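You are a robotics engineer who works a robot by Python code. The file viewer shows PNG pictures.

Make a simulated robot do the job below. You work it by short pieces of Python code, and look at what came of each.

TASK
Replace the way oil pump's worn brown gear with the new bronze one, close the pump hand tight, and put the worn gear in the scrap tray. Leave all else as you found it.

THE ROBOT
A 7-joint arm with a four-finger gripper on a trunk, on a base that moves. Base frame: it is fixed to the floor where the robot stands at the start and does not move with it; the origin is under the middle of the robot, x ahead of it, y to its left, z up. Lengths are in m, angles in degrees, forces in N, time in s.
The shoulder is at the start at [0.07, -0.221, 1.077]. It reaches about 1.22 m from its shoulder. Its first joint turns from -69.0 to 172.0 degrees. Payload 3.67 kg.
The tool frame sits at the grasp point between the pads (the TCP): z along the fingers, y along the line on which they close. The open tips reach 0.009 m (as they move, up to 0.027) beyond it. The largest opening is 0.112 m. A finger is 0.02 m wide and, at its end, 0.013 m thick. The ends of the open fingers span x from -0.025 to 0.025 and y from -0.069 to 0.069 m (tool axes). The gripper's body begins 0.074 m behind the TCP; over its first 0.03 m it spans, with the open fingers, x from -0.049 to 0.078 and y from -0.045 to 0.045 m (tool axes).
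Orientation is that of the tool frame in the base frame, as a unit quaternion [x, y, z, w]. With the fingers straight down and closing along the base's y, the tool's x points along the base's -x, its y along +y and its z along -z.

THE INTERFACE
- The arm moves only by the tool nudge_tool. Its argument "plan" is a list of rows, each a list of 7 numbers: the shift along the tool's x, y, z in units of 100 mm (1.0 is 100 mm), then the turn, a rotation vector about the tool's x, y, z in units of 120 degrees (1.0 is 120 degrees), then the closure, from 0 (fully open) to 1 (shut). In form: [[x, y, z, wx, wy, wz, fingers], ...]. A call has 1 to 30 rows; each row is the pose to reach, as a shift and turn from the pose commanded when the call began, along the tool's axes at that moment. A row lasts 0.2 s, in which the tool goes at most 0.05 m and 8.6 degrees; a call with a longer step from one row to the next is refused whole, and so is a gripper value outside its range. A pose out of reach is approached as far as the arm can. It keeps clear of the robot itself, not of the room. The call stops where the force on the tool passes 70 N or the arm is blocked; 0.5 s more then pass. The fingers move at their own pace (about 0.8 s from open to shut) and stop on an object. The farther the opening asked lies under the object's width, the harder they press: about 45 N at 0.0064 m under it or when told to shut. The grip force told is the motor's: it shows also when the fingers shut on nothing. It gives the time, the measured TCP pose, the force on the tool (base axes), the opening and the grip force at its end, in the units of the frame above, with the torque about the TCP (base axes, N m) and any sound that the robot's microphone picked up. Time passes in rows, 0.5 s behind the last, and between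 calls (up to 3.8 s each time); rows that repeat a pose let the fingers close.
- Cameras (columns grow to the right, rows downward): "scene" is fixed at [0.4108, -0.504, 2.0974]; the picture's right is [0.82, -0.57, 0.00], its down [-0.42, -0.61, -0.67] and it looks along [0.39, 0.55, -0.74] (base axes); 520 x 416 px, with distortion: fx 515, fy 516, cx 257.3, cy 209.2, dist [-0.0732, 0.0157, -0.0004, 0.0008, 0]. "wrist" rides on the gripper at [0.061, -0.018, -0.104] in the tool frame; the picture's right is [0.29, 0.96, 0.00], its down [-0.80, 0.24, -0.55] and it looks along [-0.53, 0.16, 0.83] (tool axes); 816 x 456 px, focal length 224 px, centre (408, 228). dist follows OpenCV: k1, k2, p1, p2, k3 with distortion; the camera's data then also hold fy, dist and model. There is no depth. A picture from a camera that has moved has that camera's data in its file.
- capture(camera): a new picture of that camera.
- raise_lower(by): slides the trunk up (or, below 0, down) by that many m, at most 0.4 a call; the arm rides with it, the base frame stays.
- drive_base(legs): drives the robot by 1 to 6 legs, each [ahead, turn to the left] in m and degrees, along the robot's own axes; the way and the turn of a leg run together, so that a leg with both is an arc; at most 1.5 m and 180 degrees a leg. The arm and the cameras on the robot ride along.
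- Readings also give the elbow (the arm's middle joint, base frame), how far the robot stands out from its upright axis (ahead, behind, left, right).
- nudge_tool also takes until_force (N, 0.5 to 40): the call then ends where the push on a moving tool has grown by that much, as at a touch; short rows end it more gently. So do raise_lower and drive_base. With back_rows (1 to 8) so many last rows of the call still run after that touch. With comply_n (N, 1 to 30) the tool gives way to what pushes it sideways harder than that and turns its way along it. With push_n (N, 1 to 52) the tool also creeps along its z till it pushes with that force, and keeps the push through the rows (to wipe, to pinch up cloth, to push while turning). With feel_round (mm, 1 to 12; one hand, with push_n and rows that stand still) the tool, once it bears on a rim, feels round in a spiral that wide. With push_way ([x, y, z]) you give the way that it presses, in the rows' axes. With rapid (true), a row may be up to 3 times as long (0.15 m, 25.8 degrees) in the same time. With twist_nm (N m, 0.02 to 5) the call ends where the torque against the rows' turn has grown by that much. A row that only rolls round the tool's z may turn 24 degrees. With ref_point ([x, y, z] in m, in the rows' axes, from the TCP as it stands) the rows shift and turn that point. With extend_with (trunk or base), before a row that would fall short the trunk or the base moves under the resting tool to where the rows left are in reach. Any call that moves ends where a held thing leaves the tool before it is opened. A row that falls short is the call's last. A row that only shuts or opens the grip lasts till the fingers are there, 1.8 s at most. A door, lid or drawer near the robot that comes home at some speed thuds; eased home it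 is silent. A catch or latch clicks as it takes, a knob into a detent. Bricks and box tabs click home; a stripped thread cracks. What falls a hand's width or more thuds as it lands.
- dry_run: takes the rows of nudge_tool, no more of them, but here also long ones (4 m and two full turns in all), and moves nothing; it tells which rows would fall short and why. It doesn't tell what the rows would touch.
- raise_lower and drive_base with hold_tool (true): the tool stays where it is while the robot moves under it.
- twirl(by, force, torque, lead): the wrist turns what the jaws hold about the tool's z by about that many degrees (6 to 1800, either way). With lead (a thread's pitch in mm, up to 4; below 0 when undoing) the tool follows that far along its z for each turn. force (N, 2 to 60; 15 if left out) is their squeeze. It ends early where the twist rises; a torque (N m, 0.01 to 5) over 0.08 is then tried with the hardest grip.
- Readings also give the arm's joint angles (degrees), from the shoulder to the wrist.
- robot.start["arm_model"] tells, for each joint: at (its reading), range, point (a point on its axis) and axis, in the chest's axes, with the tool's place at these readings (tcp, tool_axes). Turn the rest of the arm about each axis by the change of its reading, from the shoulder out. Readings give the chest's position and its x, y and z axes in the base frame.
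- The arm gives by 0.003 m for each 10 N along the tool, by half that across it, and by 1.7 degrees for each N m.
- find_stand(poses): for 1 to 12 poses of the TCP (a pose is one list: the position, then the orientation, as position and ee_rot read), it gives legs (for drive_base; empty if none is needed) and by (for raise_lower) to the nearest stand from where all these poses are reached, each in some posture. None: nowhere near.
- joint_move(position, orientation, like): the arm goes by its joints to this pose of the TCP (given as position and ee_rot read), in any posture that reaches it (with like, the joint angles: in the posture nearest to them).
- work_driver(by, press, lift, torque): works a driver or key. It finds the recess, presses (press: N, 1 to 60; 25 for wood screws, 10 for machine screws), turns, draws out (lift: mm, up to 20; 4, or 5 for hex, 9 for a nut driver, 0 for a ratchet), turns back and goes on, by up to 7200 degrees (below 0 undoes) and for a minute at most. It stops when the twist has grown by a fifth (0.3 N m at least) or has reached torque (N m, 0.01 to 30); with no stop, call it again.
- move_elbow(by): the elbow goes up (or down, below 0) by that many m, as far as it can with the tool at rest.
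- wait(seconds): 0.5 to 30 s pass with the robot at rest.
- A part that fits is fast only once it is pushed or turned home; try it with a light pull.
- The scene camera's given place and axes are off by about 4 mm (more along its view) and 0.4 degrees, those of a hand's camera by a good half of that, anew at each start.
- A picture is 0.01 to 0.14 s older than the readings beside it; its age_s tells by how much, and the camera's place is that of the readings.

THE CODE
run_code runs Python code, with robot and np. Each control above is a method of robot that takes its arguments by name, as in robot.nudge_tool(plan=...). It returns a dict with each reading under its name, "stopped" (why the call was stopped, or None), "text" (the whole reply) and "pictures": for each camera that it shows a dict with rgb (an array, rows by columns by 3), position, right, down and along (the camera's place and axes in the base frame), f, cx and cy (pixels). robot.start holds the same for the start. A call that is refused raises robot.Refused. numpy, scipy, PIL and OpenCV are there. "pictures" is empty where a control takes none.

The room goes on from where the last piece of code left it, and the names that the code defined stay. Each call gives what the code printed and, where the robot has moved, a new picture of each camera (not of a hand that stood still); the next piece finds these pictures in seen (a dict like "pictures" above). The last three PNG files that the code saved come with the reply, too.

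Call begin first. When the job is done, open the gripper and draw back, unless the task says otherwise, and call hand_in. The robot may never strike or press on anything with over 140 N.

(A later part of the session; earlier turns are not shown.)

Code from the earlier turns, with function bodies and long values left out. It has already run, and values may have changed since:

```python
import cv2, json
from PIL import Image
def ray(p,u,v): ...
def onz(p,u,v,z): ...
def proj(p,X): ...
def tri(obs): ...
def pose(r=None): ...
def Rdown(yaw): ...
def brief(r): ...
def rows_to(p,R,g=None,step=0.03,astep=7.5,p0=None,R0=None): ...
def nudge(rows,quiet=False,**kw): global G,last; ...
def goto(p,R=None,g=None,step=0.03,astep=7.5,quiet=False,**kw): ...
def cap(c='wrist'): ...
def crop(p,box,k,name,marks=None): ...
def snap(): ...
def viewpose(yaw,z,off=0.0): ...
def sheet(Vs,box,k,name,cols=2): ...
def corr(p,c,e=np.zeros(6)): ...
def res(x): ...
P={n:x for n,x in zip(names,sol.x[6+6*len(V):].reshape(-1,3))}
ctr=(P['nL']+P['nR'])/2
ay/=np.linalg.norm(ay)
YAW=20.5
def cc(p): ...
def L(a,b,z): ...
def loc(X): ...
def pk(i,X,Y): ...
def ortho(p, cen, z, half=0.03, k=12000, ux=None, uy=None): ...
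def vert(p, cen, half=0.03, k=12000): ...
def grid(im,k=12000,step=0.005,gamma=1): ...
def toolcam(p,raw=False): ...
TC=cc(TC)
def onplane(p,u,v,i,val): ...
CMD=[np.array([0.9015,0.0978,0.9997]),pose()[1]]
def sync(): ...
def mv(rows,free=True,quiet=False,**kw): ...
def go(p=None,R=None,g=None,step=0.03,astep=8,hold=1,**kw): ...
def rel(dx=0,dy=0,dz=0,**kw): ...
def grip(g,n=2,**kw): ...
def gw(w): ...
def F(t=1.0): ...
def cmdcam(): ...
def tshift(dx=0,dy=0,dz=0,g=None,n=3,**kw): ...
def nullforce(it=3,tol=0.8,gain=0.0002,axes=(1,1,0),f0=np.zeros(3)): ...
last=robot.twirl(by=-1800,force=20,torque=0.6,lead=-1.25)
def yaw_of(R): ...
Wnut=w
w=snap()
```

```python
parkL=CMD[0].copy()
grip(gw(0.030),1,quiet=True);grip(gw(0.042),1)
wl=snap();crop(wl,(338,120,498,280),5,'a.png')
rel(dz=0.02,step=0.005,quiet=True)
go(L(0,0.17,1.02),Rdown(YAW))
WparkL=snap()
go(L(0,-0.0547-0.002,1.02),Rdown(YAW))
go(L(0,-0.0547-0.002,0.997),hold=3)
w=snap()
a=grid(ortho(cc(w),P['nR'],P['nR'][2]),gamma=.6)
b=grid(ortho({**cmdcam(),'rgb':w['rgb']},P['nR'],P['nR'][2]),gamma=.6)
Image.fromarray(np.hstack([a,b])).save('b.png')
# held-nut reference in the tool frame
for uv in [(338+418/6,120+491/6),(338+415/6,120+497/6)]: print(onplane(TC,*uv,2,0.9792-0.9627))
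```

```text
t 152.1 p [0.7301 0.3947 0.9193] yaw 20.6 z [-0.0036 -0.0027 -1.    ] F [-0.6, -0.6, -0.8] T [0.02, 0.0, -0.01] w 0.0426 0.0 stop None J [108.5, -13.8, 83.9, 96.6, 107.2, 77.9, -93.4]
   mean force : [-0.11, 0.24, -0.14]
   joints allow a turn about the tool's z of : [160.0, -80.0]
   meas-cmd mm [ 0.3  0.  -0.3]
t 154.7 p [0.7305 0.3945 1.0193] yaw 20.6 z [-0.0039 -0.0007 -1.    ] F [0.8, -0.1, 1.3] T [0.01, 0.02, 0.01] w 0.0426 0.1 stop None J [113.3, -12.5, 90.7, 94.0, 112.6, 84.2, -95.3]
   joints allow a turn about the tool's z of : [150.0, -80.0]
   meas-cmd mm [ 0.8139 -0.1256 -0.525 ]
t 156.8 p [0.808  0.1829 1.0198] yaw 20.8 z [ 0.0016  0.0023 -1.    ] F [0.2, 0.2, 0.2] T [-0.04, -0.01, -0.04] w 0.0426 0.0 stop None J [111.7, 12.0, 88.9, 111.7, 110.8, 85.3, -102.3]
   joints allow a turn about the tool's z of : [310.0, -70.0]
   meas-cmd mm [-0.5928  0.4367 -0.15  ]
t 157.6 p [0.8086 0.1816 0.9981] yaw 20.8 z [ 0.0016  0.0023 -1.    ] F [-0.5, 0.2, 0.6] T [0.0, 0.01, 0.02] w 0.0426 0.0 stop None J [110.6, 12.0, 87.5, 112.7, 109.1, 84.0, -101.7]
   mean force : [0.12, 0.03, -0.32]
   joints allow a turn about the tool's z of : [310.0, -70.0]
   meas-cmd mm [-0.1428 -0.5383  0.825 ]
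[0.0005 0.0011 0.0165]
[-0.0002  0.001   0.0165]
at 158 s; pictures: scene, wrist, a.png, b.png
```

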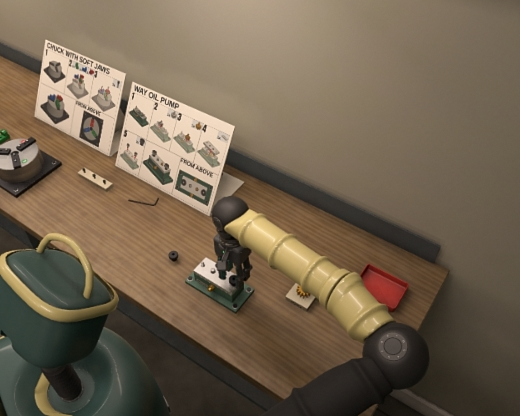

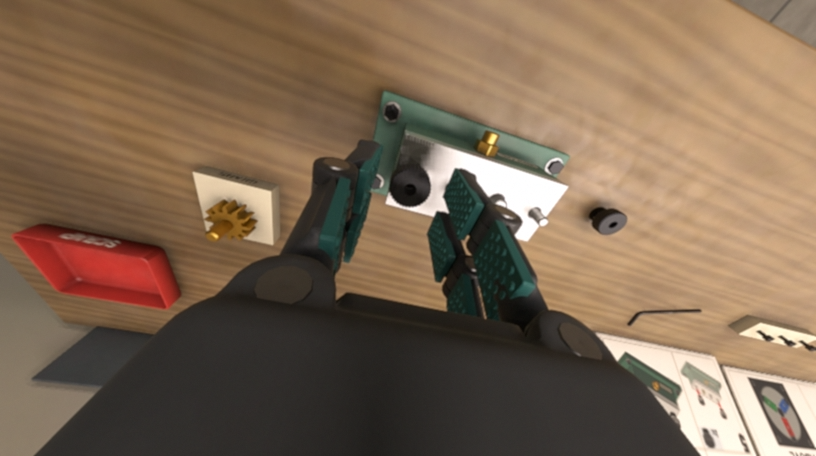

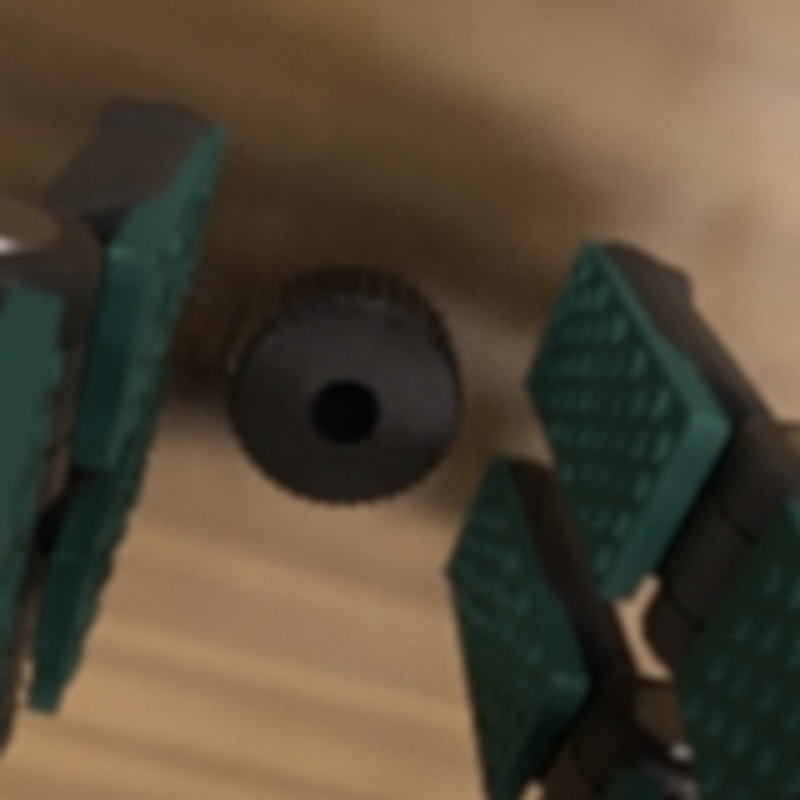

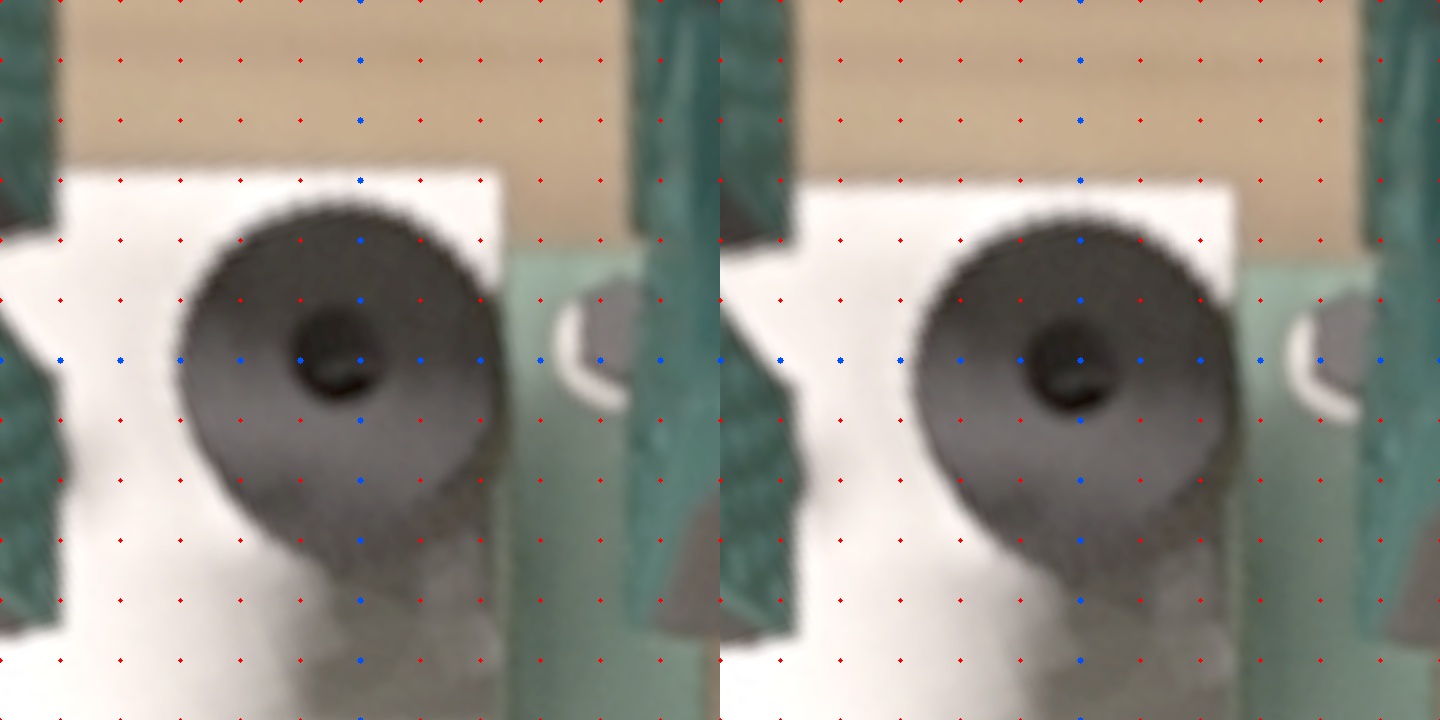

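```python
TC['position']=TC['position']+np.array([0,-0.0011,0])
def hole(w,zt,guess=(0,0),rad=0.0040):
    # centre of the nut's dark bore in the tool frame, its top at tool z = zt
    k=10000;half=0.009;n=int(2*half*k);t=(np.arange(n)+.5)/k-half
    A,B=np.meshgrid(t,t);X=np.stack([A.ravel()+guess[0],B.ravel()+guess[1],np.full(n*n,zt)],1)
    uv=proj(TC,X).astype(np.float32)-.5
    im=cv2.remap(w['rgb'].astype(np.float32).mean(2),uv[:,0].reshape(n,n),uv[:,1].reshape(n,n),cv2.INTER_CUBIC)
    im=np.log(np.maximum(im,0)+5)
    m=int(0.0055*k);yy,xx=np.mgrid[-m:m+1,-m:m+1];rr=np.hypot(xx,yy)/k
    ker=((rr>rad)&(rr<rad+0.001)).astype(np.float32);ker/=ker.sum();k2=((rr<=rad)&(rr>rad-0.001)).astype(np.float32);ker-=k2/k2.sum()
    sc=cv2.filter2D(im,-1,ker);j,i=np.unravel_index(sc.argmax(),sc.shape)
    return np.array([t[i]+guess[0],t[j]+guess[1]]),float(sc.max())
print(hole(wl,0.0165),hole(Wnut,0.0165))
go(L(-0.0004,-0.0553,0.9785),Rdown(YAW),step=0.005,until_force=6,hold=2)
for i in range(2):
    w=snap();h,sc=hole(w,CMD[0][2]-0.9622);print(h,sc)
    if np.abs(h).max()<0.0005: break
    tshift(h[0],h[1],0)
grip(gw(0.023));F(1)
w=snap();print(hole(w,0.0165));crop(w,(338,120,498,280),5,'a.png')
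```

```text
(array([-0.    , -0.0002]), 0.8340327739715576) (array([-0.0006,  0.0002]), 0.5857464671134949)
t 159.0 p [0.8078 0.1836 0.9793] yaw 20.8 z [ 0.0016  0.0023 -1.    ] F [0.0, -0.3, -0.3] T [0.02, -0.01, -0.01] w 0.0426 0.1 stop None J [109.6, 11.7, 86.3, 113.2, 107.6, 82.8, -101.2]
   mean force : [-0.28, 0.25, -0.13]
   joints allow a turn about the tool's z of : [310.0, -70.0]
   meas-cmd mm [-0.0941  0.0832  0.6   ]
[-0.0001  0.0006] 0.9473451972007751
t 159.7 p [0.8073 0.1839 0.9792] yaw 20.8 z [ 0.0036  0.0027 -1.    ] F [0.7, 0.3, -0.2] T [0.0, -0.03, -0.02] w 0.0426 0.1 stop None J [109.6, 11.6, 86.3, 113.2, 107.6, 82.8, -101.1]
   mean force : [0.28, 0.18, 0.0]
   joints allow a turn about the tool's z of : [310.0, -70.0]
   meas-cmd mm [-0.5412 -0.1844  0.4997]
[-0.0006  0.0002] 0.913561224937439
t 160.4 p [0.8065 0.183  0.9796] yaw 20.8 z [ 0.0036  0.0027 -1.    ] F [-0.1, -0.1, 0.8] T [-0.03, 0.0, 0.0] w 0.0426 0.0 stop None J [109.6, 11.6, 86.3, 113.2, 107.7, 82.8, -101.1]
   mean force : [0.21, -0.36, -0.27]
   joints allow a turn about the tool's z of : [310.0, -70.0]
   meas-cmd mm [-1.8033 -1.4182  0.8993]
t 161.4 p [0.8066 0.1832 0.9796] yaw 20.3 z [ 0.0032  0.0046 -1.    ] F [-1.5, 1.3, 0.6] T [0.02, 0.01, 0.03] w 0.0257 16.5 stop None J [109.7, 11.6, 86.3, 113.1, 107.7, 82.8, -100.7]
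   mean force : [-0.41, 0.54, 0.25]
   joints allow a turn about the tool's z of : [310.0, -70.0]
   meas-cmd mm [-1.7033 -1.2182  0.8993]
F base [-0.61  1.17  0.44] tool [ 0.16  1.31 -0.44] T [0.02, -0.02, 0.04] p [0.8066, 0.1832, 0.9796] w 0.0257
(array([0.0002, 0.0002]), 0.8115332722663879)
at 162 s; pictures: scene, wrist, a.png
```

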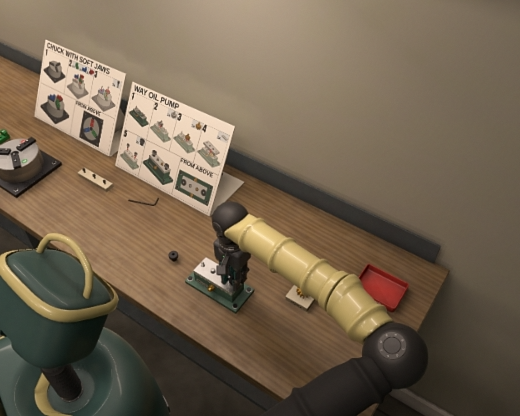

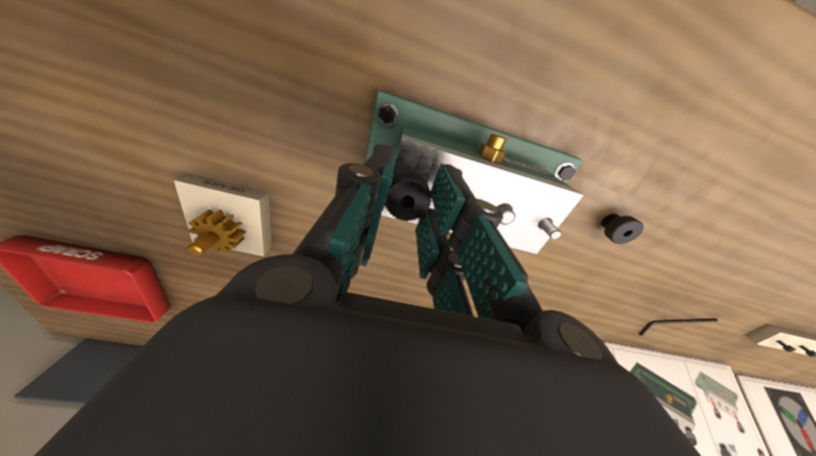

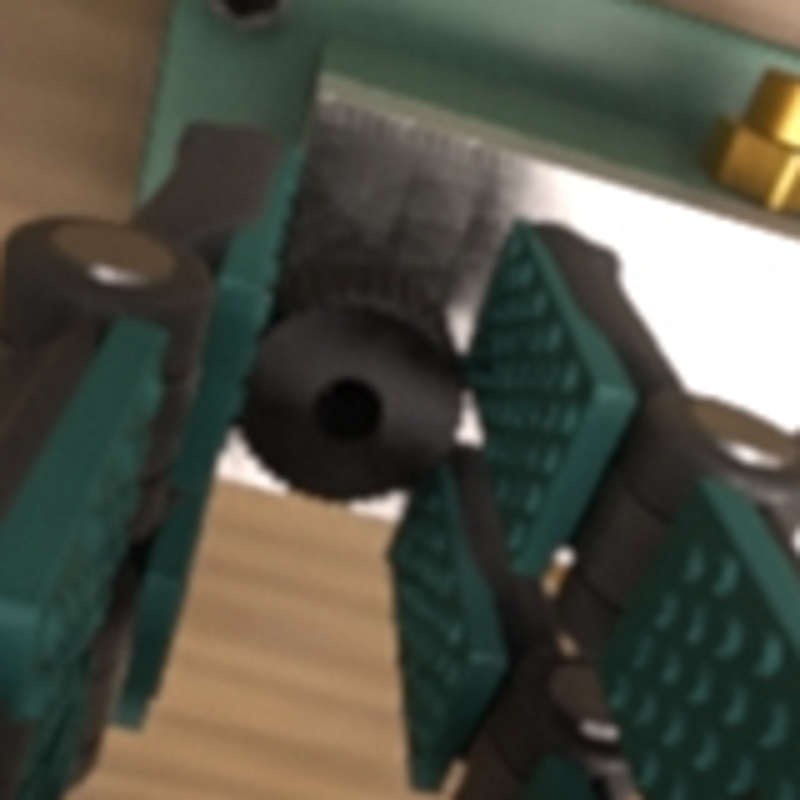

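```python
nR_meas=pose()[0]
grip(1.0)
for i in range(8):
    r=mv([[0,0,0,0,0,-0.7/120,1.0]],free=False,quiet=True)
    print(i,r['wrist_torque'],r['force'],r['grip_width'],r['joint angles'][6],r['stopped'])
last=robot.twirl(by=-1800,force=20,torque=0.6,lead=-1.25);print(last['text']);sync()
w=snap();crop(w,(338,120,498,280),5,'a.png');print(hole(w,0.0165))
```

```text
t 163.2 p [0.8066 0.1832 0.9796] yaw 20.4 z [ 0.0013  0.0043 -1.    ] F [-1.0, 1.1, 0.1] T [0.05, 0.04, 0.03] w 0.0257 42.9 stop None J [109.7, 11.6, 86.3, 113.1, 107.7, 82.8, -100.8]
   mean force : [-0.65, 0.82, 0.3]
   joints allow a turn about the tool's z of : [310.0, -70.0]
   meas-cmd mm [-1.7033 -1.2182  0.8993]
0 [0.05, 0.01, -0.09] [-0.1, 0.3, 1.4] 0.0257 -101.3 None
1 [-0.04, -0.01, -0.08] [-0.7, 1.4, 0.8] 0.0257 -101.9 None
2 [0.02, -0.01, -0.1] [-1.0, 2.2, 0.8] 0.0257 -102.8 None
3 [-0.01, 0.03, -0.05] [0.4, 1.5, 4.1] 0.0257 -103.4 None
4 [-0.04, 0.04, -0.1] [-1.8, -1.7, 2.8] 0.0257 -104.0 None
5 [-0.01, 0.01, -0.06] [-2.2, -1.4, 1.9] 0.0257 -105.0 None
6 [0.06, 0.0, -0.04] [-0.1, 1.2, 3.3] 0.0257 -105.3 None
7 [0.0, -0.02, -0.04] [0.1, 0.7, 0.7] 0.0257 -106.2 None
clock: 231.7
position: [0.8072, 0.1844, 0.9854]
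ee_rot: [-0.62, 0.785, 0.004, 0.002]
force: [-1.1, -0.1, 0.4]
mean force: [-0.22, 0.1, -0.05]
wrist_torque: [-0.01, -0.01, 0.01]
grip_width: 0.0383
grip_force: 0.1
joint angles: [106.8, 11.8, 89.4, 113.0, 106.3, 85.8, -156.3]
elbow: [0.8599, -0.2972, 1.2285]
trunk travel left (down, up): [-0.525, 0.315]
robot x, y, heading: [0.2931, -0.0017, -0.3]
stands out: [0.646, 0.28, 0.3, 0.362]
chest position: [0.2954, -0.0007, 1.0781]
chest axes: [[1.0, -0.0042, -0.0002], [0.0042, 1.0, 0.0002], [0.0002, -0.0002, 1.0]]
fingers rolled: -950.0
strokes: 6
(array([ 0.0016, -0.0004]), 0.9645154476165771)
at 232 s; pictures: scene, wrist, a.png
```

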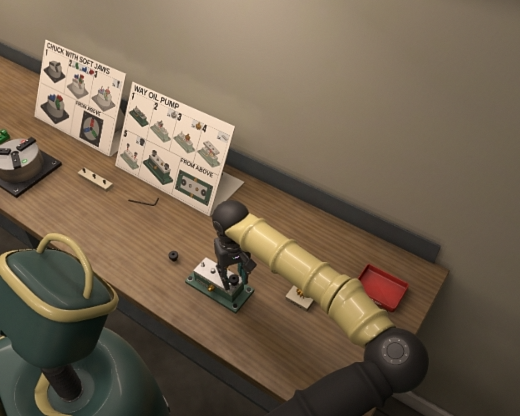

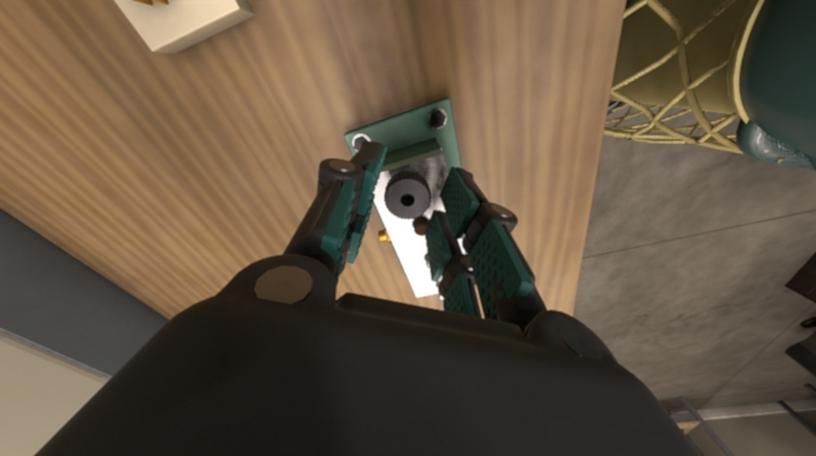

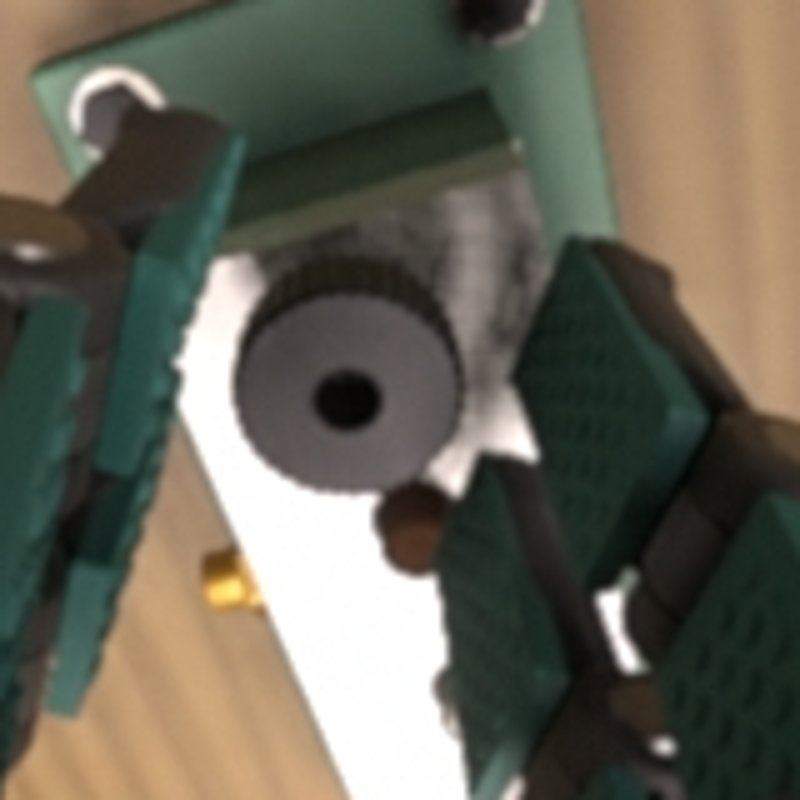

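```python
G=gw(0.0385)
rel(dz=-0.002,free=False)
w=snap();print(hole(w,0.0165))
last=robot.twirl(by=-900,force=20,torque=0.6,lead=-1.25);print(last['text']);sync()
w=snap();crop(w,(338,120,498,280),5,'a.png');print(hole(w,0.0165))
```

```text
t 232.2 p [0.8065 0.1838 0.9829] yaw 76.6 z [-0.0018  0.0088 -1.    ] F [-0.5, 0.1, 0.3] T [0.04, -0.02, 0.03] w 0.0383 0.1 stop None J [106.8, 12.0, 89.4, 113.1, 106.2, 85.7, -156.3]
   joints allow a turn about the tool's z of : [360.0, -20.0]
   meas-cmd mm [-0.7 -0.6 -0.5]
(array([-0.0002, -0.0002]), 1.0539382696151733)
clock: 247.3
position: [0.8079, 0.1832, 0.9888]
ee_rot: [-0.621, 0.784, 0.006, 0.0]
force: [-0.3, 0.2, -1.5]
wrist_torque: [0.02, -0.01, -0.01]
grip_width: 0.0249
grip_force: 44.7
joint angles: [106.9, 12.1, 89.7, 112.8, 106.9, 86.0, -157.0]
elbow: [0.8592, -0.2985, 1.2269]
trunk travel left (down, up): [-0.526, 0.314]
robot x, y, heading: [0.2931, -0.0017, -0.3]
stands out: [0.645, 0.28, 0.3, 0.364]
chest position: [0.2954, -0.0006, 1.0781]
chest axes: [[1.0, -0.0042, -0.0002], [0.0042, 1.0, 0.0001], [0.0002, -0.0001, 1.0]]
fingers rolled: -180.0
strokes: 2
stopped: it has come off its thread and is still held
(array([-0.0001, -0.    ]), 1.1113154888153076)
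at 247 s; pictures: scene, wrist, a.png
```

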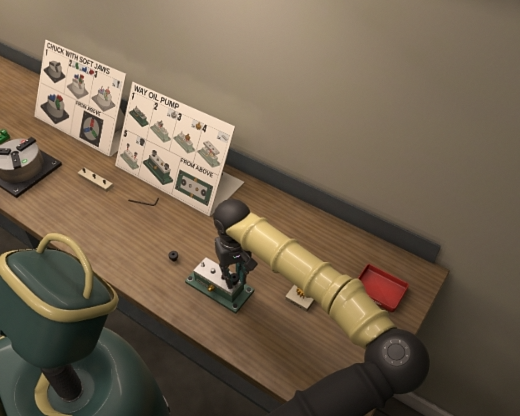

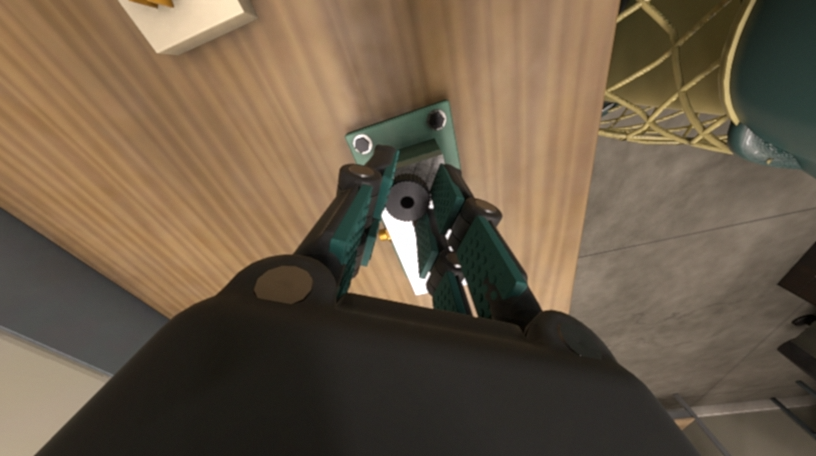

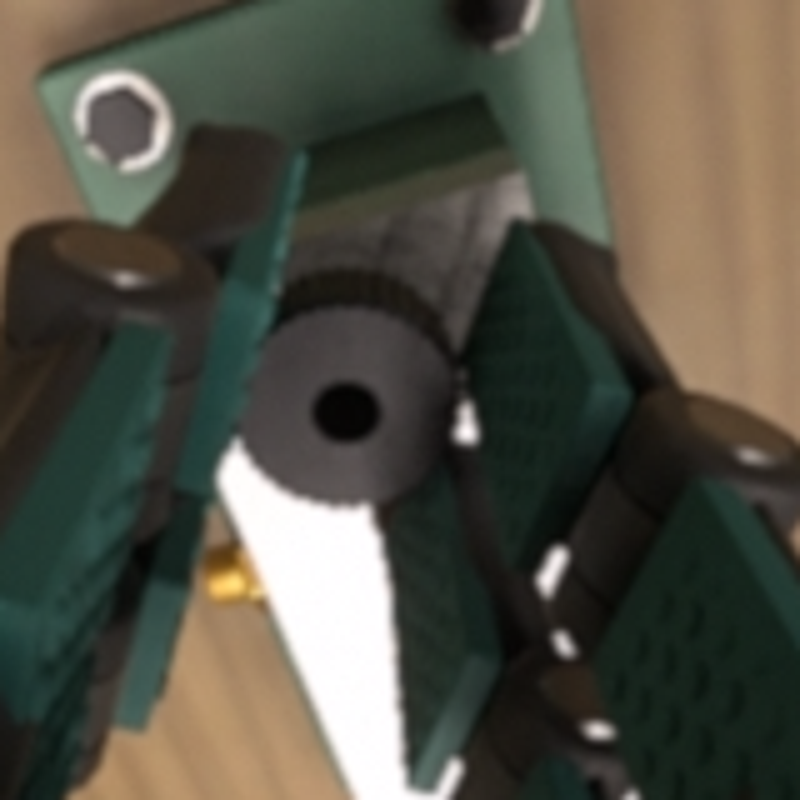

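```python
G=1.0
r=rel(dz=0.03,step=0.004,until_force=6)
assert not r['stopped']
go(CMD[0]+[0,0,0.008],Rdown(YAW))
go(L(-0.02,-0.17,1.02),Rdown(YAW))
go(L(-0.02,-0.17,0.93))
r=go(L(-0.02,-0.17,0.91),step=0.0015,until_force=3)
F(0.5)
if r['stopped'] and abs(CMD[0][2]-0.9196)<0.003:
    parkR=CMD[0].copy()
    grip(gw(0.030),1,quiet=True);grip(gw(0.042),1)
    wr=snap();print(hole(wr,0.0165))
    rel(dz=0.02,step=0.005,quiet=True)
    go(L(-0.02,-0.17,1.02),Rdown(YAW))
```

```text
t 249.6 p [0.8083 0.182  1.0181] yaw 76.8 z [-0.0074  0.0094 -0.9999] F [-0.2, -0.5, -0.5] T [0.04, -0.02, 0.02] w 0.0249 45.0 stop None J [108.6, 12.2, 91.4, 111.7, 109.3, 87.6, -157.6]
   joints allow a turn about the tool's z of : [360.0, -20.0]
   meas-cmd mm [ 0.3   -0.9   -0.525]
t 251.6 p [0.8077 0.1842 1.0269] yaw 20.5 z [ 0.0016  0.0023 -1.    ] F [0.5, 0.3, -0.5] T [0.01, -0.02, 0.03] w 0.0249 44.9 stop None J [115.8, 11.8, 85.6, 111.4, 114.0, 82.0, -103.8]
   joints allow a turn about the tool's z of : [310.0, -70.0]
   meas-cmd mm [-0.225   0.975   0.2062]
t 253.0 p [0.8274 0.0682 1.0205] yaw 20.6 z [-0.0004  0.002  -1.    ] F [-0.2, 1.1, -0.4] T [0.01, 0.0, -0.01] w 0.0249 44.7 stop None J [115.4, 25.0, 83.9, 119.1, 112.5, 83.3, -109.4]
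   joints allow a turn about the tool's z of : [320.0, -70.0]
   meas-cmd mm [-1.745  -0.7403  0.375 ]
t 254.2 p [0.828  0.0688 0.9297] yaw 20.8 z [ 0.0016  0.0023 -1.    ] F [0.2, -0.2, -1.2] T [0.01, 0.03, -0.02] w 0.0249 44.6 stop None J [110.0, 24.3, 78.8, 121.7, 104.2, 78.3, -106.8]
   joints allow a turn about the tool's z of : [320.0, -60.0]
   meas-cmd mm [-1.295  -0.2903 -0.225 ]
t 256.4 p [0.8287 0.0689 0.9208] yaw 20.7 z [-0.0007  0.0039 -1.    ] F [0.0, 0.5, 0.9] T [0.05, 0.02, -0.02] w 0.0249 45.0 stop stopped in row 9: the force on the tool changed by as much as was asked; the commanded pose now lies on the row's line, as far along as the tool got J [109.4, 24.1, 78.2, 121.6, 103.4, 77.7, -106.7]
   joints allow a turn about the tool's z of : [320.0, -60.0]
   stopped in row 9 : the force on the tool changed by as much as was asked; the commanded pose now lies on the row's line, as far along as the tool got
   meas-cmd mm [0. 0. 0.]
F base [-0.51  0.13  0.81] tool [ 0.43  0.31 -0.81] T [0.05, 0.01, -0.02] p [0.8287, 0.0689, 0.9208] w 0.0249
t 258.1 p [0.829  0.0684 0.9204] yaw 20.7 z [-0.0007  0.0039 -1.    ] F [0.7, -0.4, 0.3] T [-0.01, -0.02, -0.02] w 0.0421 0.0 stop None J [109.4, 24.1, 78.2, 121.6, 103.4, 77.6, -106.7]
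   mean force : [-0.04, -0.21, 0.03]
   joints allow a turn about the tool's z of : [320.0, -60.0]
   meas-cmd mm [ 0.3 -0.5 -0.4]
(array([-0.0003,  0.0006]), 0.546900749206543)
t 260.7 p [0.833  0.069  1.0201] yaw 20.2 z [-0.0056 -0.003  -1.    ] F [-0.2, 0.6, -0.8] T [0.0, -0.01, -0.01] w 0.0421 0.1 stop None J [115.5, 24.7, 83.5, 118.4, 112.7, 83.3, -109.5]
   joints allow a turn about the tool's z of : [320.0, -70.0]
   meas-cmd mm [ 2.455  -0.1403  0.075 ]
at 261 s; pictures: scene, wrist
```

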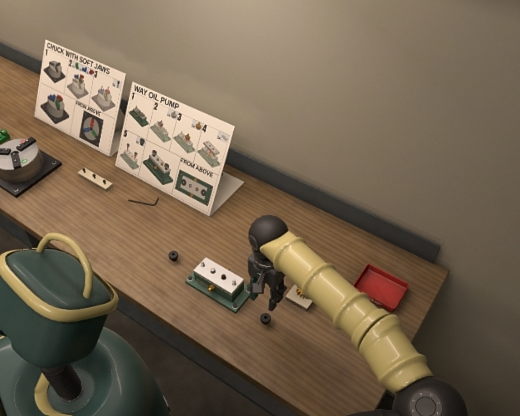

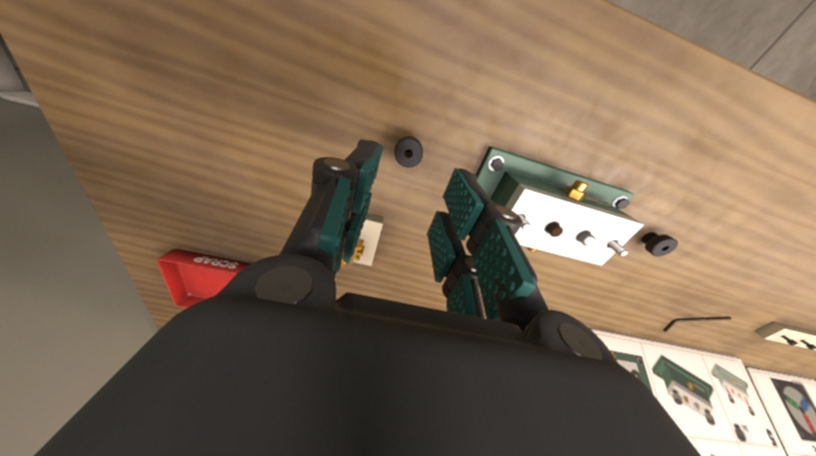

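```python
def onb(p,u,v,b):
    o,d=ray(p,u,v); t=(b-(o-ctr)@ay)/(d@ay); return loc(o+t*d)
for uv in [(113,89),(149,85),(160,226),(186,213),(219,85),(231,186)]: print(onb(cc(wl),*uv,0.0665))
RC=Rdown(YAW-90)
go(L(0,0,1.02),RC)
go(L(0,0,0.98),RC,g=gw(0.040),hold=2)
Wcov0=snap()
r=go(L(0,0,0.958),step=0.001,until_force=2.5)
F(0.5)
ztouch=CMD[0][2]
rel(dz=0.01)
```

```text
[-0.0283  0.0665  0.9408]
[-0.0291  0.0665  0.9289]
[0.0242 0.0665 0.9417]
[0.0254 0.0665 0.9284]
[-0.0286  0.0665  0.894 ]
[0.0253 0.0665 0.8955]
t 263.7 p [0.7886 0.2341 1.0191] yaw -69.5 z [ 0.0026 -0.0067 -1.    ] F [-0.7, 0.1, 0.2] T [0.02, 0.02, -0.01] w 0.0421 0.0 stop None J [127.1, 3.6, 75.6, 108.3, 123.6, 70.4, -17.0]
   joints allow a turn about the tool's z of : [220.0, -160.0]
   meas-cmd mm [-0.2533 -0.9965 -0.675 ]
t 264.5 p [0.7889 0.2365 0.9774] yaw -69.5 z [ 0.0027 -0.0067 -1.    ] F [-0.8, 0.4, -0.2] T [0.02, -0.01, 0.0] w 0.0403 0.1 stop None J [125.2, 2.5, 73.3, 109.5, 120.7, 67.4, -15.5]
   mean force : [0.0, 0.17, -0.45]
   joints allow a turn about the tool's z of : [220.0, -160.0]
   meas-cmd mm [-0.0283  0.8035 -1.95  ]
t 267.9 p [0.7902 0.2364 0.9669] yaw -69.5 z [ 0.0021 -0.0039 -1.    ] F [-0.4, -0.5, 0.5] T [0.03, -0.02, 0.02] w 0.0403 0.4 stop stopped in row 14: the force on the tool changed by as much as was asked; the commanded pose now lies on the row's line, as far along as the tool got J [124.9, 2.2, 72.4, 109.7, 120.3, 66.4, -15.4]
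   joints allow a turn about the tool's z of : [220.0, -160.0]
   stopped in row 14 : the force on the tool changed by as much as was asked; the commanded pose now lies on the row's line, as far along as the tool got
   meas-cmd mm [0. 0. 0.]
F base [-0.14  0.9   0.37] tool [ 0.89  0.18 -0.37] T [0.02, 0.01, 0.03] p [0.7902, 0.2364, 0.9669] w 0.0403
t 269.0 p [0.7901 0.2367 0.9777] yaw -69.6 z [ 0.0026 -0.0067 -1.    ] F [0.3, 0.6, 0.3] T [-0.03, 0.01, 0.0] w 0.0403 0.0 stop None J [125.3, 2.4, 73.1, 109.4, 120.9, 67.2, -15.7]
   joints allow a turn about the tool's z of : [220.0, -160.0]
   meas-cmd mm [-0.075  0.225  0.6  ]
at 269 s; pictures: scene, wrist
```

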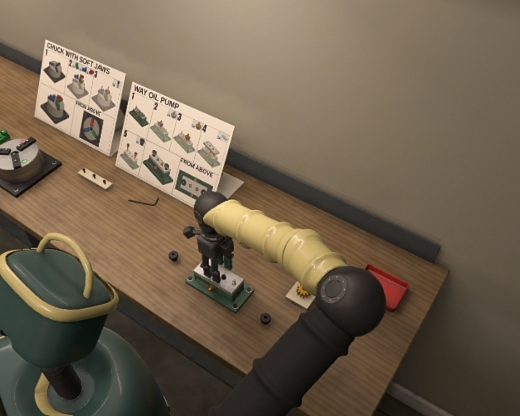

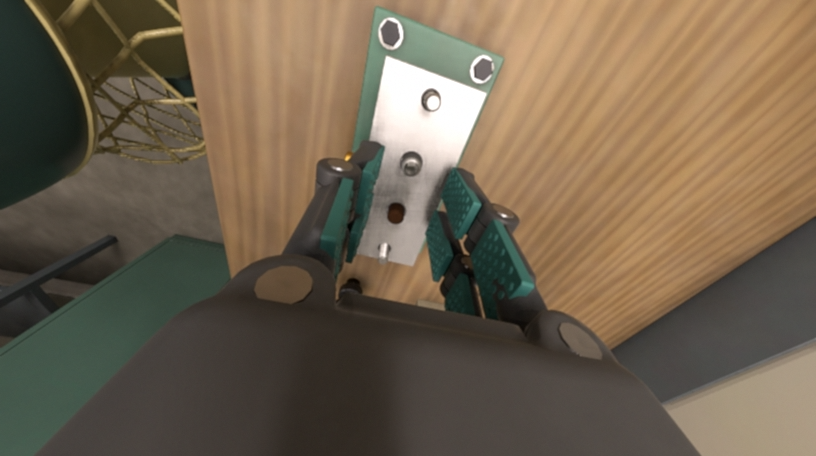

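```python
def tortho(w,zt,cen=(0,0),half=(0.03,0.03),k=12000):
    # tool-frame view from above: up = tool +x, right = tool +y
    nx,ny=int(2*half[0]*k),int(2*half[1]*k)
    Y,X=np.meshgrid((np.arange(ny)+.5)/k-half[1]+cen[1],half[0]-(np.arange(nx)+.5)/k+cen[0])
    uv=proj(TC,np.stack([X.ravel(),Y.ravel(),np.full(X.size,zt)],1)).astype(np.float32)-.5
    return cv2.remap(w['rgb'],uv[:,0].reshape(nx,ny),uv[:,1].reshape(nx,ny),cv2.INTER_CUBIC)
def grid2(im,k,step=0.005,gamma=1):
    im=(255*(im/255.)**gamma).astype(np.uint8).copy();h,w=im.shape[:2];s_=step*k
    for i in range(-int(w/2/s_),int(w/2/s_)+1):
        for j in range(-int(h/2/s_),int(h/2/s_)+1):
            cv2.circle(im,(int(w/2+i*s_),int(h/2+j*s_)),1 if (i and j) else 2,(255,0,0) if (i and j) else (0,80,255),-1)
    return im
grip(gw(0.072),1,quiet=True)
go(L(-0.0008,0,0.9574),RC,step=0.004,until_force=4,hold=2)
w=snap();Image.fromarray(grid2(tortho(w,0.0175,half=(0.08,0.045),k=8000),8000)).save('a.png')
```

```text
t 271.2 p [0.7895 0.2361 0.9573] yaw -69.6 z [-0.0061  0.0018 -1.    ] F [0.0, 0.5, -0.3] T [-0.03, 0.0, -0.01] w 0.0716 0.0 stop None J [124.2, 2.2, 72.0, 110.1, 119.7, 65.6, -15.0]
   mean force : [-0.03, 0.51, -0.48]
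   joints allow a turn about the tool's z of : [160.0, -160.0]
   meas-cmd mm [ 0.9837  0.7136 -0.075 ]
at 271 s; pictures: scene, wrist, a.png
```

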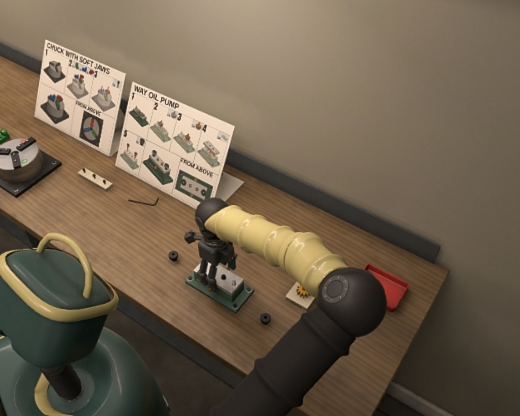

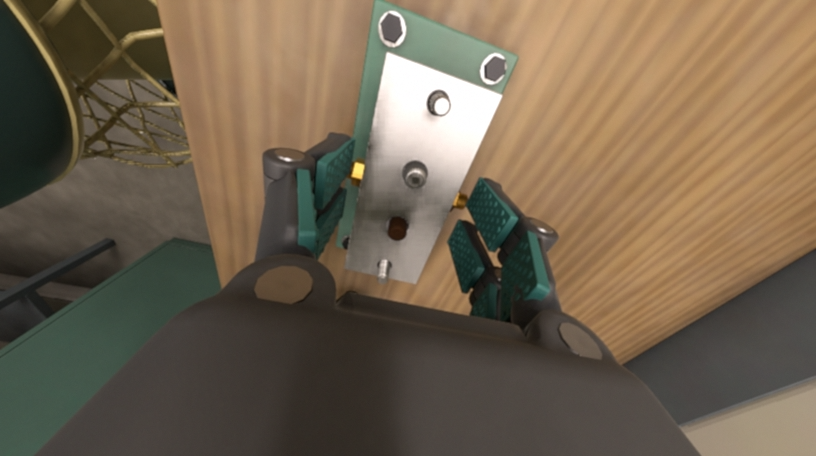

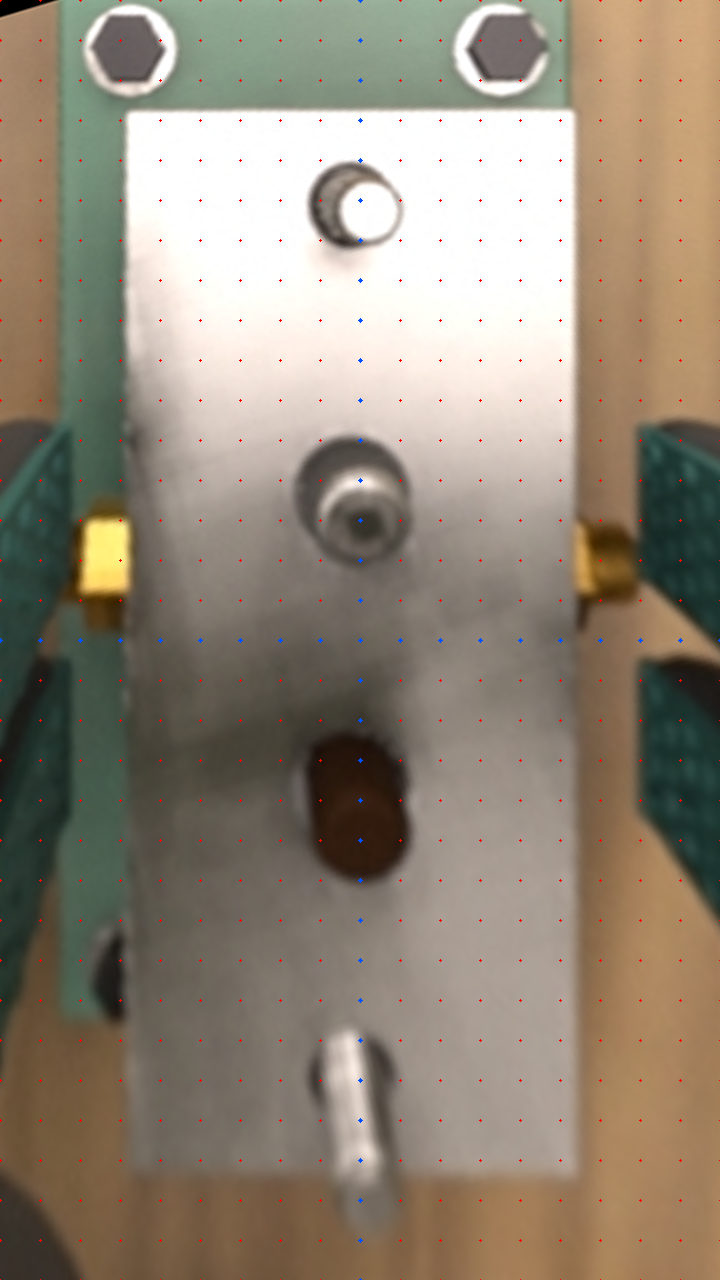

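```python
tshift(0,-0.0009,0)
grip(gw(0.060),1,quiet=True);grip(gw(0.051),2);F(1)
REFC=[]
w=snap();w['cmd']=CMD[0].copy();REFC.append(w)
cov_cmd=CMD[0].copy()
r=rel(dz=0.006,step=0.002,until_force=10,free=False);F(0.5)
w=snap();w['cmd']=CMD[0].copy();REFC.append(w)
Image.fromarray(np.hstack([grid2(tortho(x,0.0175,half=(0.08,0.045),k=8000),8000) for x in REFC])).save('a.png')
```

```text
t 272.1 p [0.7873 0.2354 0.9586] yaw -69.6 z [-0.0061  0.0018 -1.    ] F [0.1, 1.3, 0.3] T [-0.02, 0.02, -0.01] w 0.0716 0.0 stop None J [124.3, 2.2, 72.1, 110.2, 119.7, 65.6, -14.9]
   mean force : [-0.05, 0.29, -0.06]
   joints allow a turn about the tool's z of : [160.0, -160.0]
   meas-cmd mm [-0.3731  0.3283  1.2239]
t 273.6 p [0.7868 0.2356 0.9586] yaw -69.4 z [-0.0033  0.0023 -1.    ] F [-0.7, 0.2, 0.5] T [0.14, -0.01, 0.0] w 0.0562 31.0 stop None J [124.3, 2.3, 72.1, 110.4, 119.5, 65.3, -14.8]
   mean force : [0.01, -0.18, 0.48]
   joints allow a turn about the tool's z of : [160.0, -160.0]
   meas-cmd mm [-0.8731  0.5283  1.2239]
F base [-0.19  0.15  1.07] tool [ 0.21 -0.13 -1.07] T [-0.06, 0.01, 0.01] p [0.787, 0.2355, 0.9586] w 0.0562
t 275.8 p [0.7885 0.2358 0.9635] yaw -69.5 z [-0.0005  0.0028 -1.    ] F [0.5, -0.8, -2.3] T [0.02, 0.0, -0.02] w 0.0562 31.2 stop None J [124.5, 2.4, 72.5, 110.3, 119.9, 65.7, -14.9]
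   joints allow a turn about the tool's z of : [220.0, -160.0]
   meas-cmd mm [0.8269 0.7283 0.1239]
F base [ 1.12 -0.64 -2.09] tool [-0.99  0.83  2.09] T [-0.02, -0.02, -0.01] p [0.7885, 0.2358, 0.9634] w 0.0562
at 276 s; pictures: scene, wrist, a.png
```

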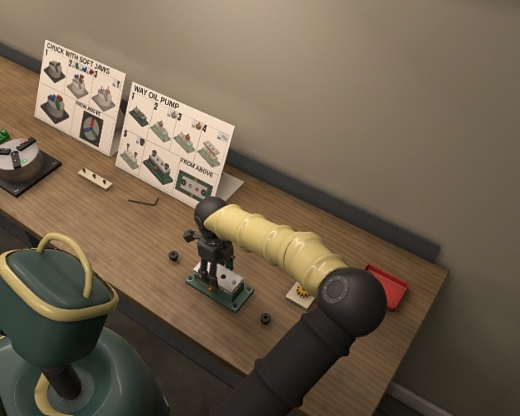

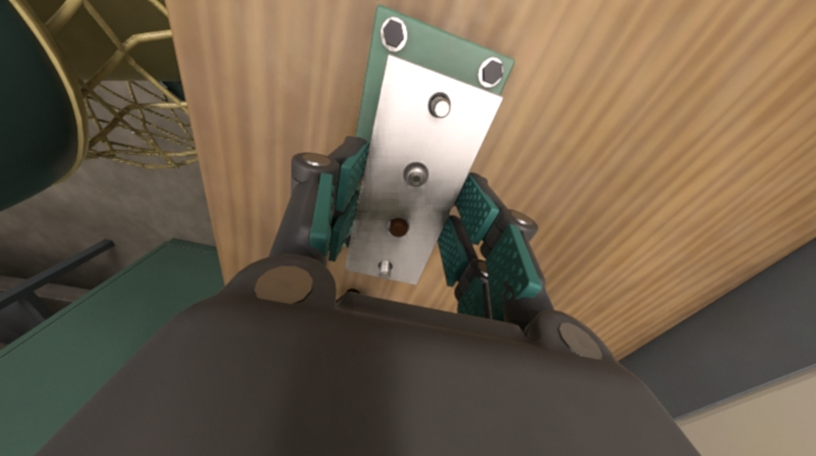

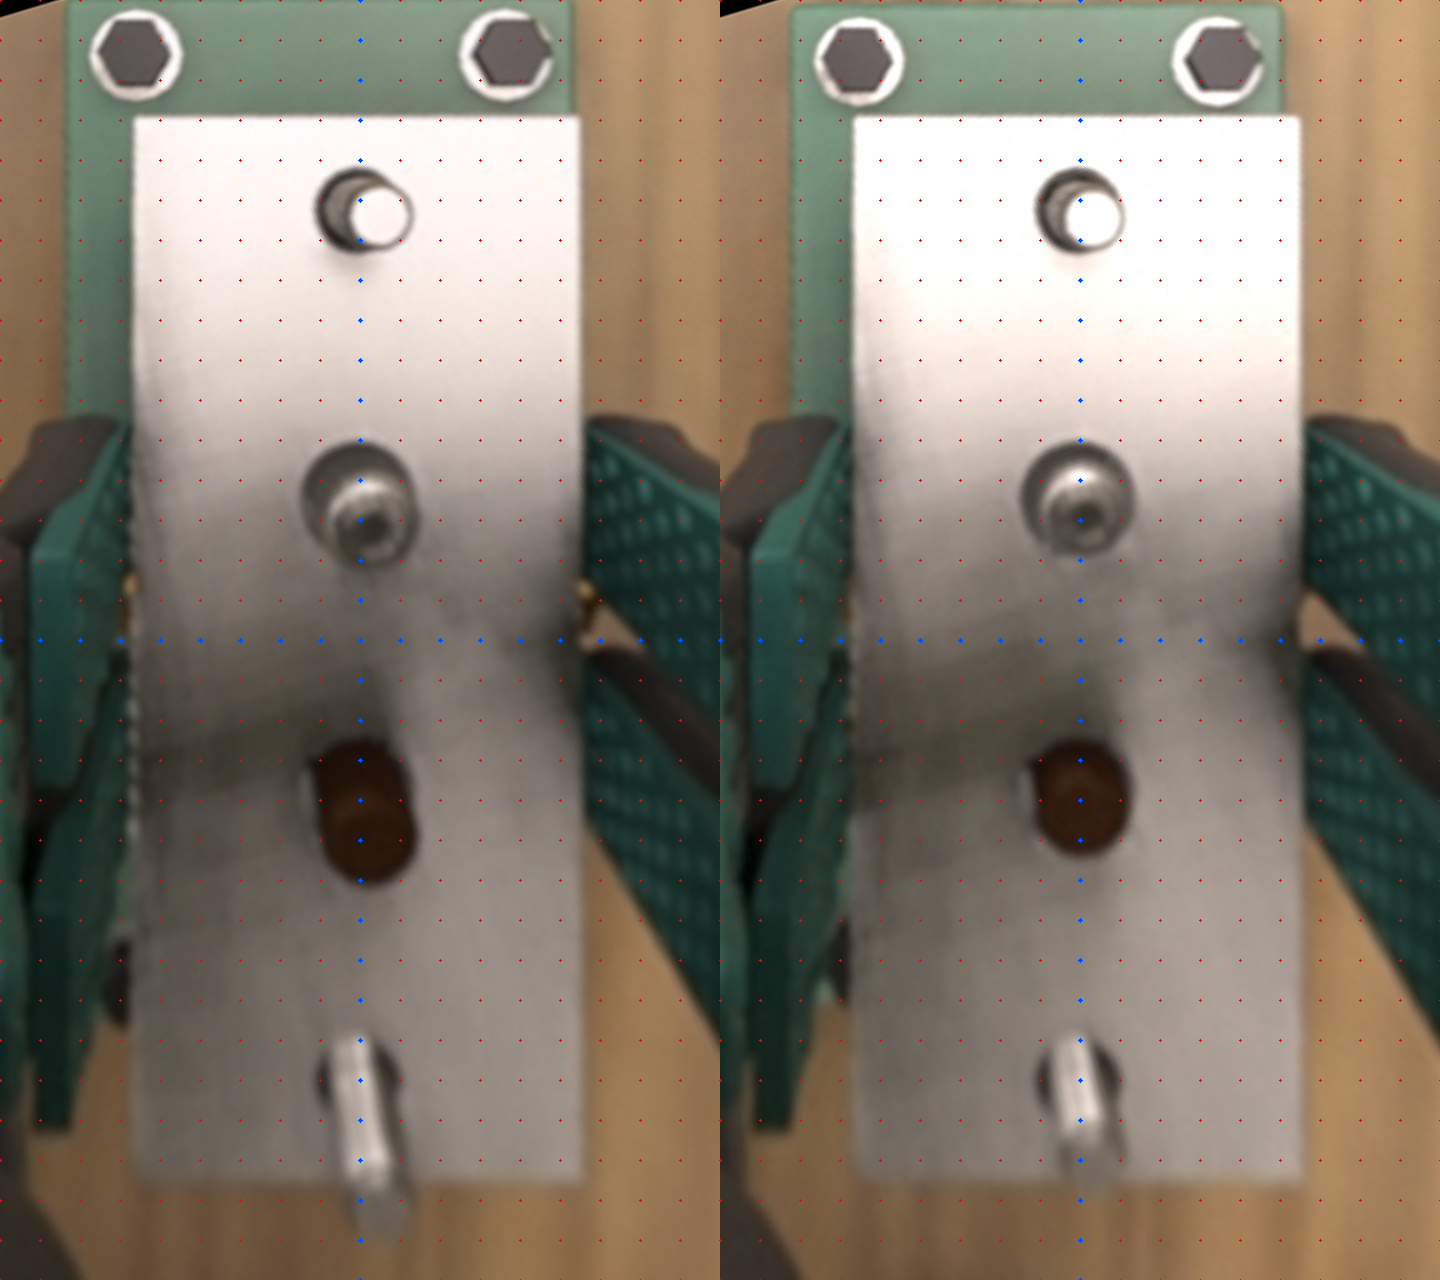

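```python
for dz in (0.008,0.008,0.006,0.006,0.01):
    r=rel(dz=dz,step=0.002,until_force=8,free=False,quiet=True);F(0.5)
    w=snap();w['cmd']=CMD[0].copy();REFC.append(w)
    if r['stopped']: print(r['stopped']);break
Image.fromarray(np.hstack([grid2(tortho(x,0.0175,half=(0.08,0.035),k=6000),6000) for x in REFC[2:]])).save('a.png')
```

```text
F base [ 0.81 -0.6  -2.4 ] tool [-0.85  0.55  2.4 ] T [-0.03, -0.04, -0.01] p [0.7876, 0.2349, 0.9711] w 0.0562
F base [ 0.33 -0.31 -2.2 ] tool [-0.41  0.2   2.2 ] T [0.02, 0.01, 0.01] p [0.7875, 0.2369, 0.9802] w 0.0562
F base [ 0.06 -0.22 -2.53] tool [-0.23 -0.02  2.53] T [0.01, 0.03, -0.01] p [0.7869, 0.2341, 0.9863] w 0.0562
F base [ 0.16 -0.24 -2.15] tool [-0.28  0.07  2.15] T [-0.01, -0.03, 0.01] p [0.7858, 0.235, 0.9917] w 0.0562
F base [-0.38  0.29 -2.24] tool [ 0.4  -0.25  2.24] T [0.0, 0.02, 0.0] p [0.7878, 0.2341, 1.002] w 0.0562
at 286 s; pictures: scene, wrist
```

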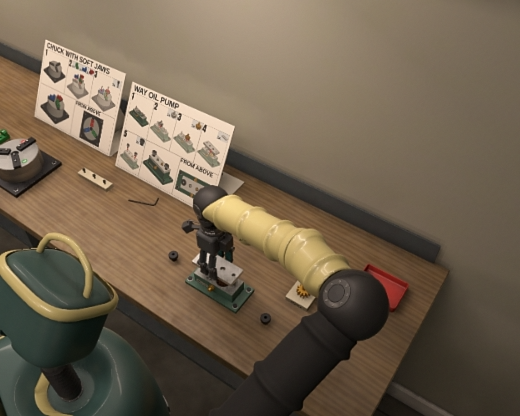

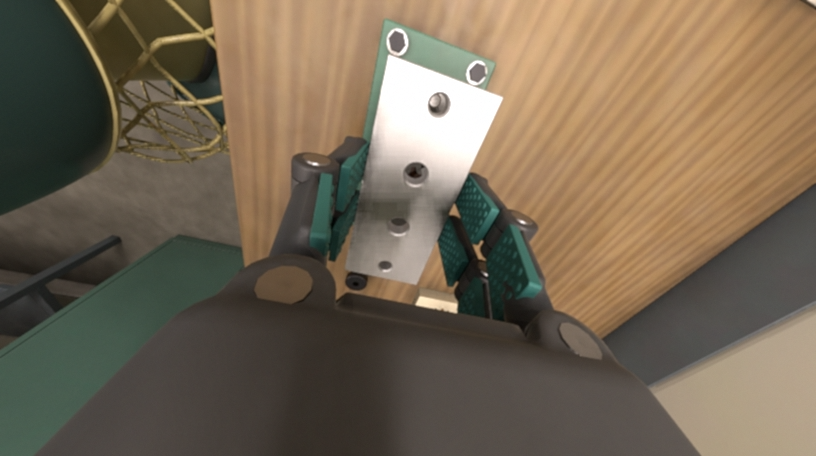

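```python
rel(dz=0.012,quiet=True)
go(L(0.13,0.02,1.01),RC)
go(L(0.13,0.02,0.922),RC)
r=go(L(0.13,0.02,0.903),step=0.0015,until_force=4)
F(0.5)
```

```text
t 288.3 p [0.9038 0.2974 1.0103] yaw -69.4 z [-0.0022  0.0039 -1.    ] F [0.5, -0.5, -1.8] T [0.02, 0.01, -0.01] w 0.0562 31.6 stop None J [121.1, -2.8, 73.5, 89.0, 122.7, 74.8, -28.0]
   joints allow a turn about the tool's z of : [140.0, -150.0]
   meas-cmd mm [ 0.0705 -1.7101  0.225 ]
t 289.5 p [0.9044 0.2999 0.9224] yaw -69.4 z [-0.0033  0.0023 -1.    ] F [0.8, 0.1, -2.4] T [0.0, 0.04, -0.01] w 0.0562 32.3 stop None J [116.4, -4.3, 69.5, 90.9, 118.1, 69.2, -25.7]
   joints allow a turn about the tool's z of : [140.0, -150.0]
   meas-cmd mm [0.5205 0.1649 0.3   ]
t 292.3 p [0.9046 0.3012 0.9104] yaw -69.4 z [-0.0033  0.0023 -1.    ] F [0.2, -0.2, -2.3] T [-0.02, 0.03, -0.01] w 0.0562 31.8 stop stopped in row 12: the force on the tool changed by as much as was asked; the commanded pose now lies on the row's line, as far along as the tool got J [116.3, -4.8, 68.4, 91.1, 118.1, 67.9, -25.7]
   joints allow a turn about the tool's z of : [140.0, -150.0]
   stopped in row 12 : the force on the tool changed by as much as was asked; the commanded pose now lies on the row's line, as far along as the tool got
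   meas-cmd mm [0. 0. 0.]
F base [ 0.36 -0.03 -1.94] tool [-0.16  0.33  1.94] T [0.0, 0.0, -0.01] p [0.9047, 0.3012, 0.9104] w 0.0562
at 293 s; pictures: scene, wrist
```

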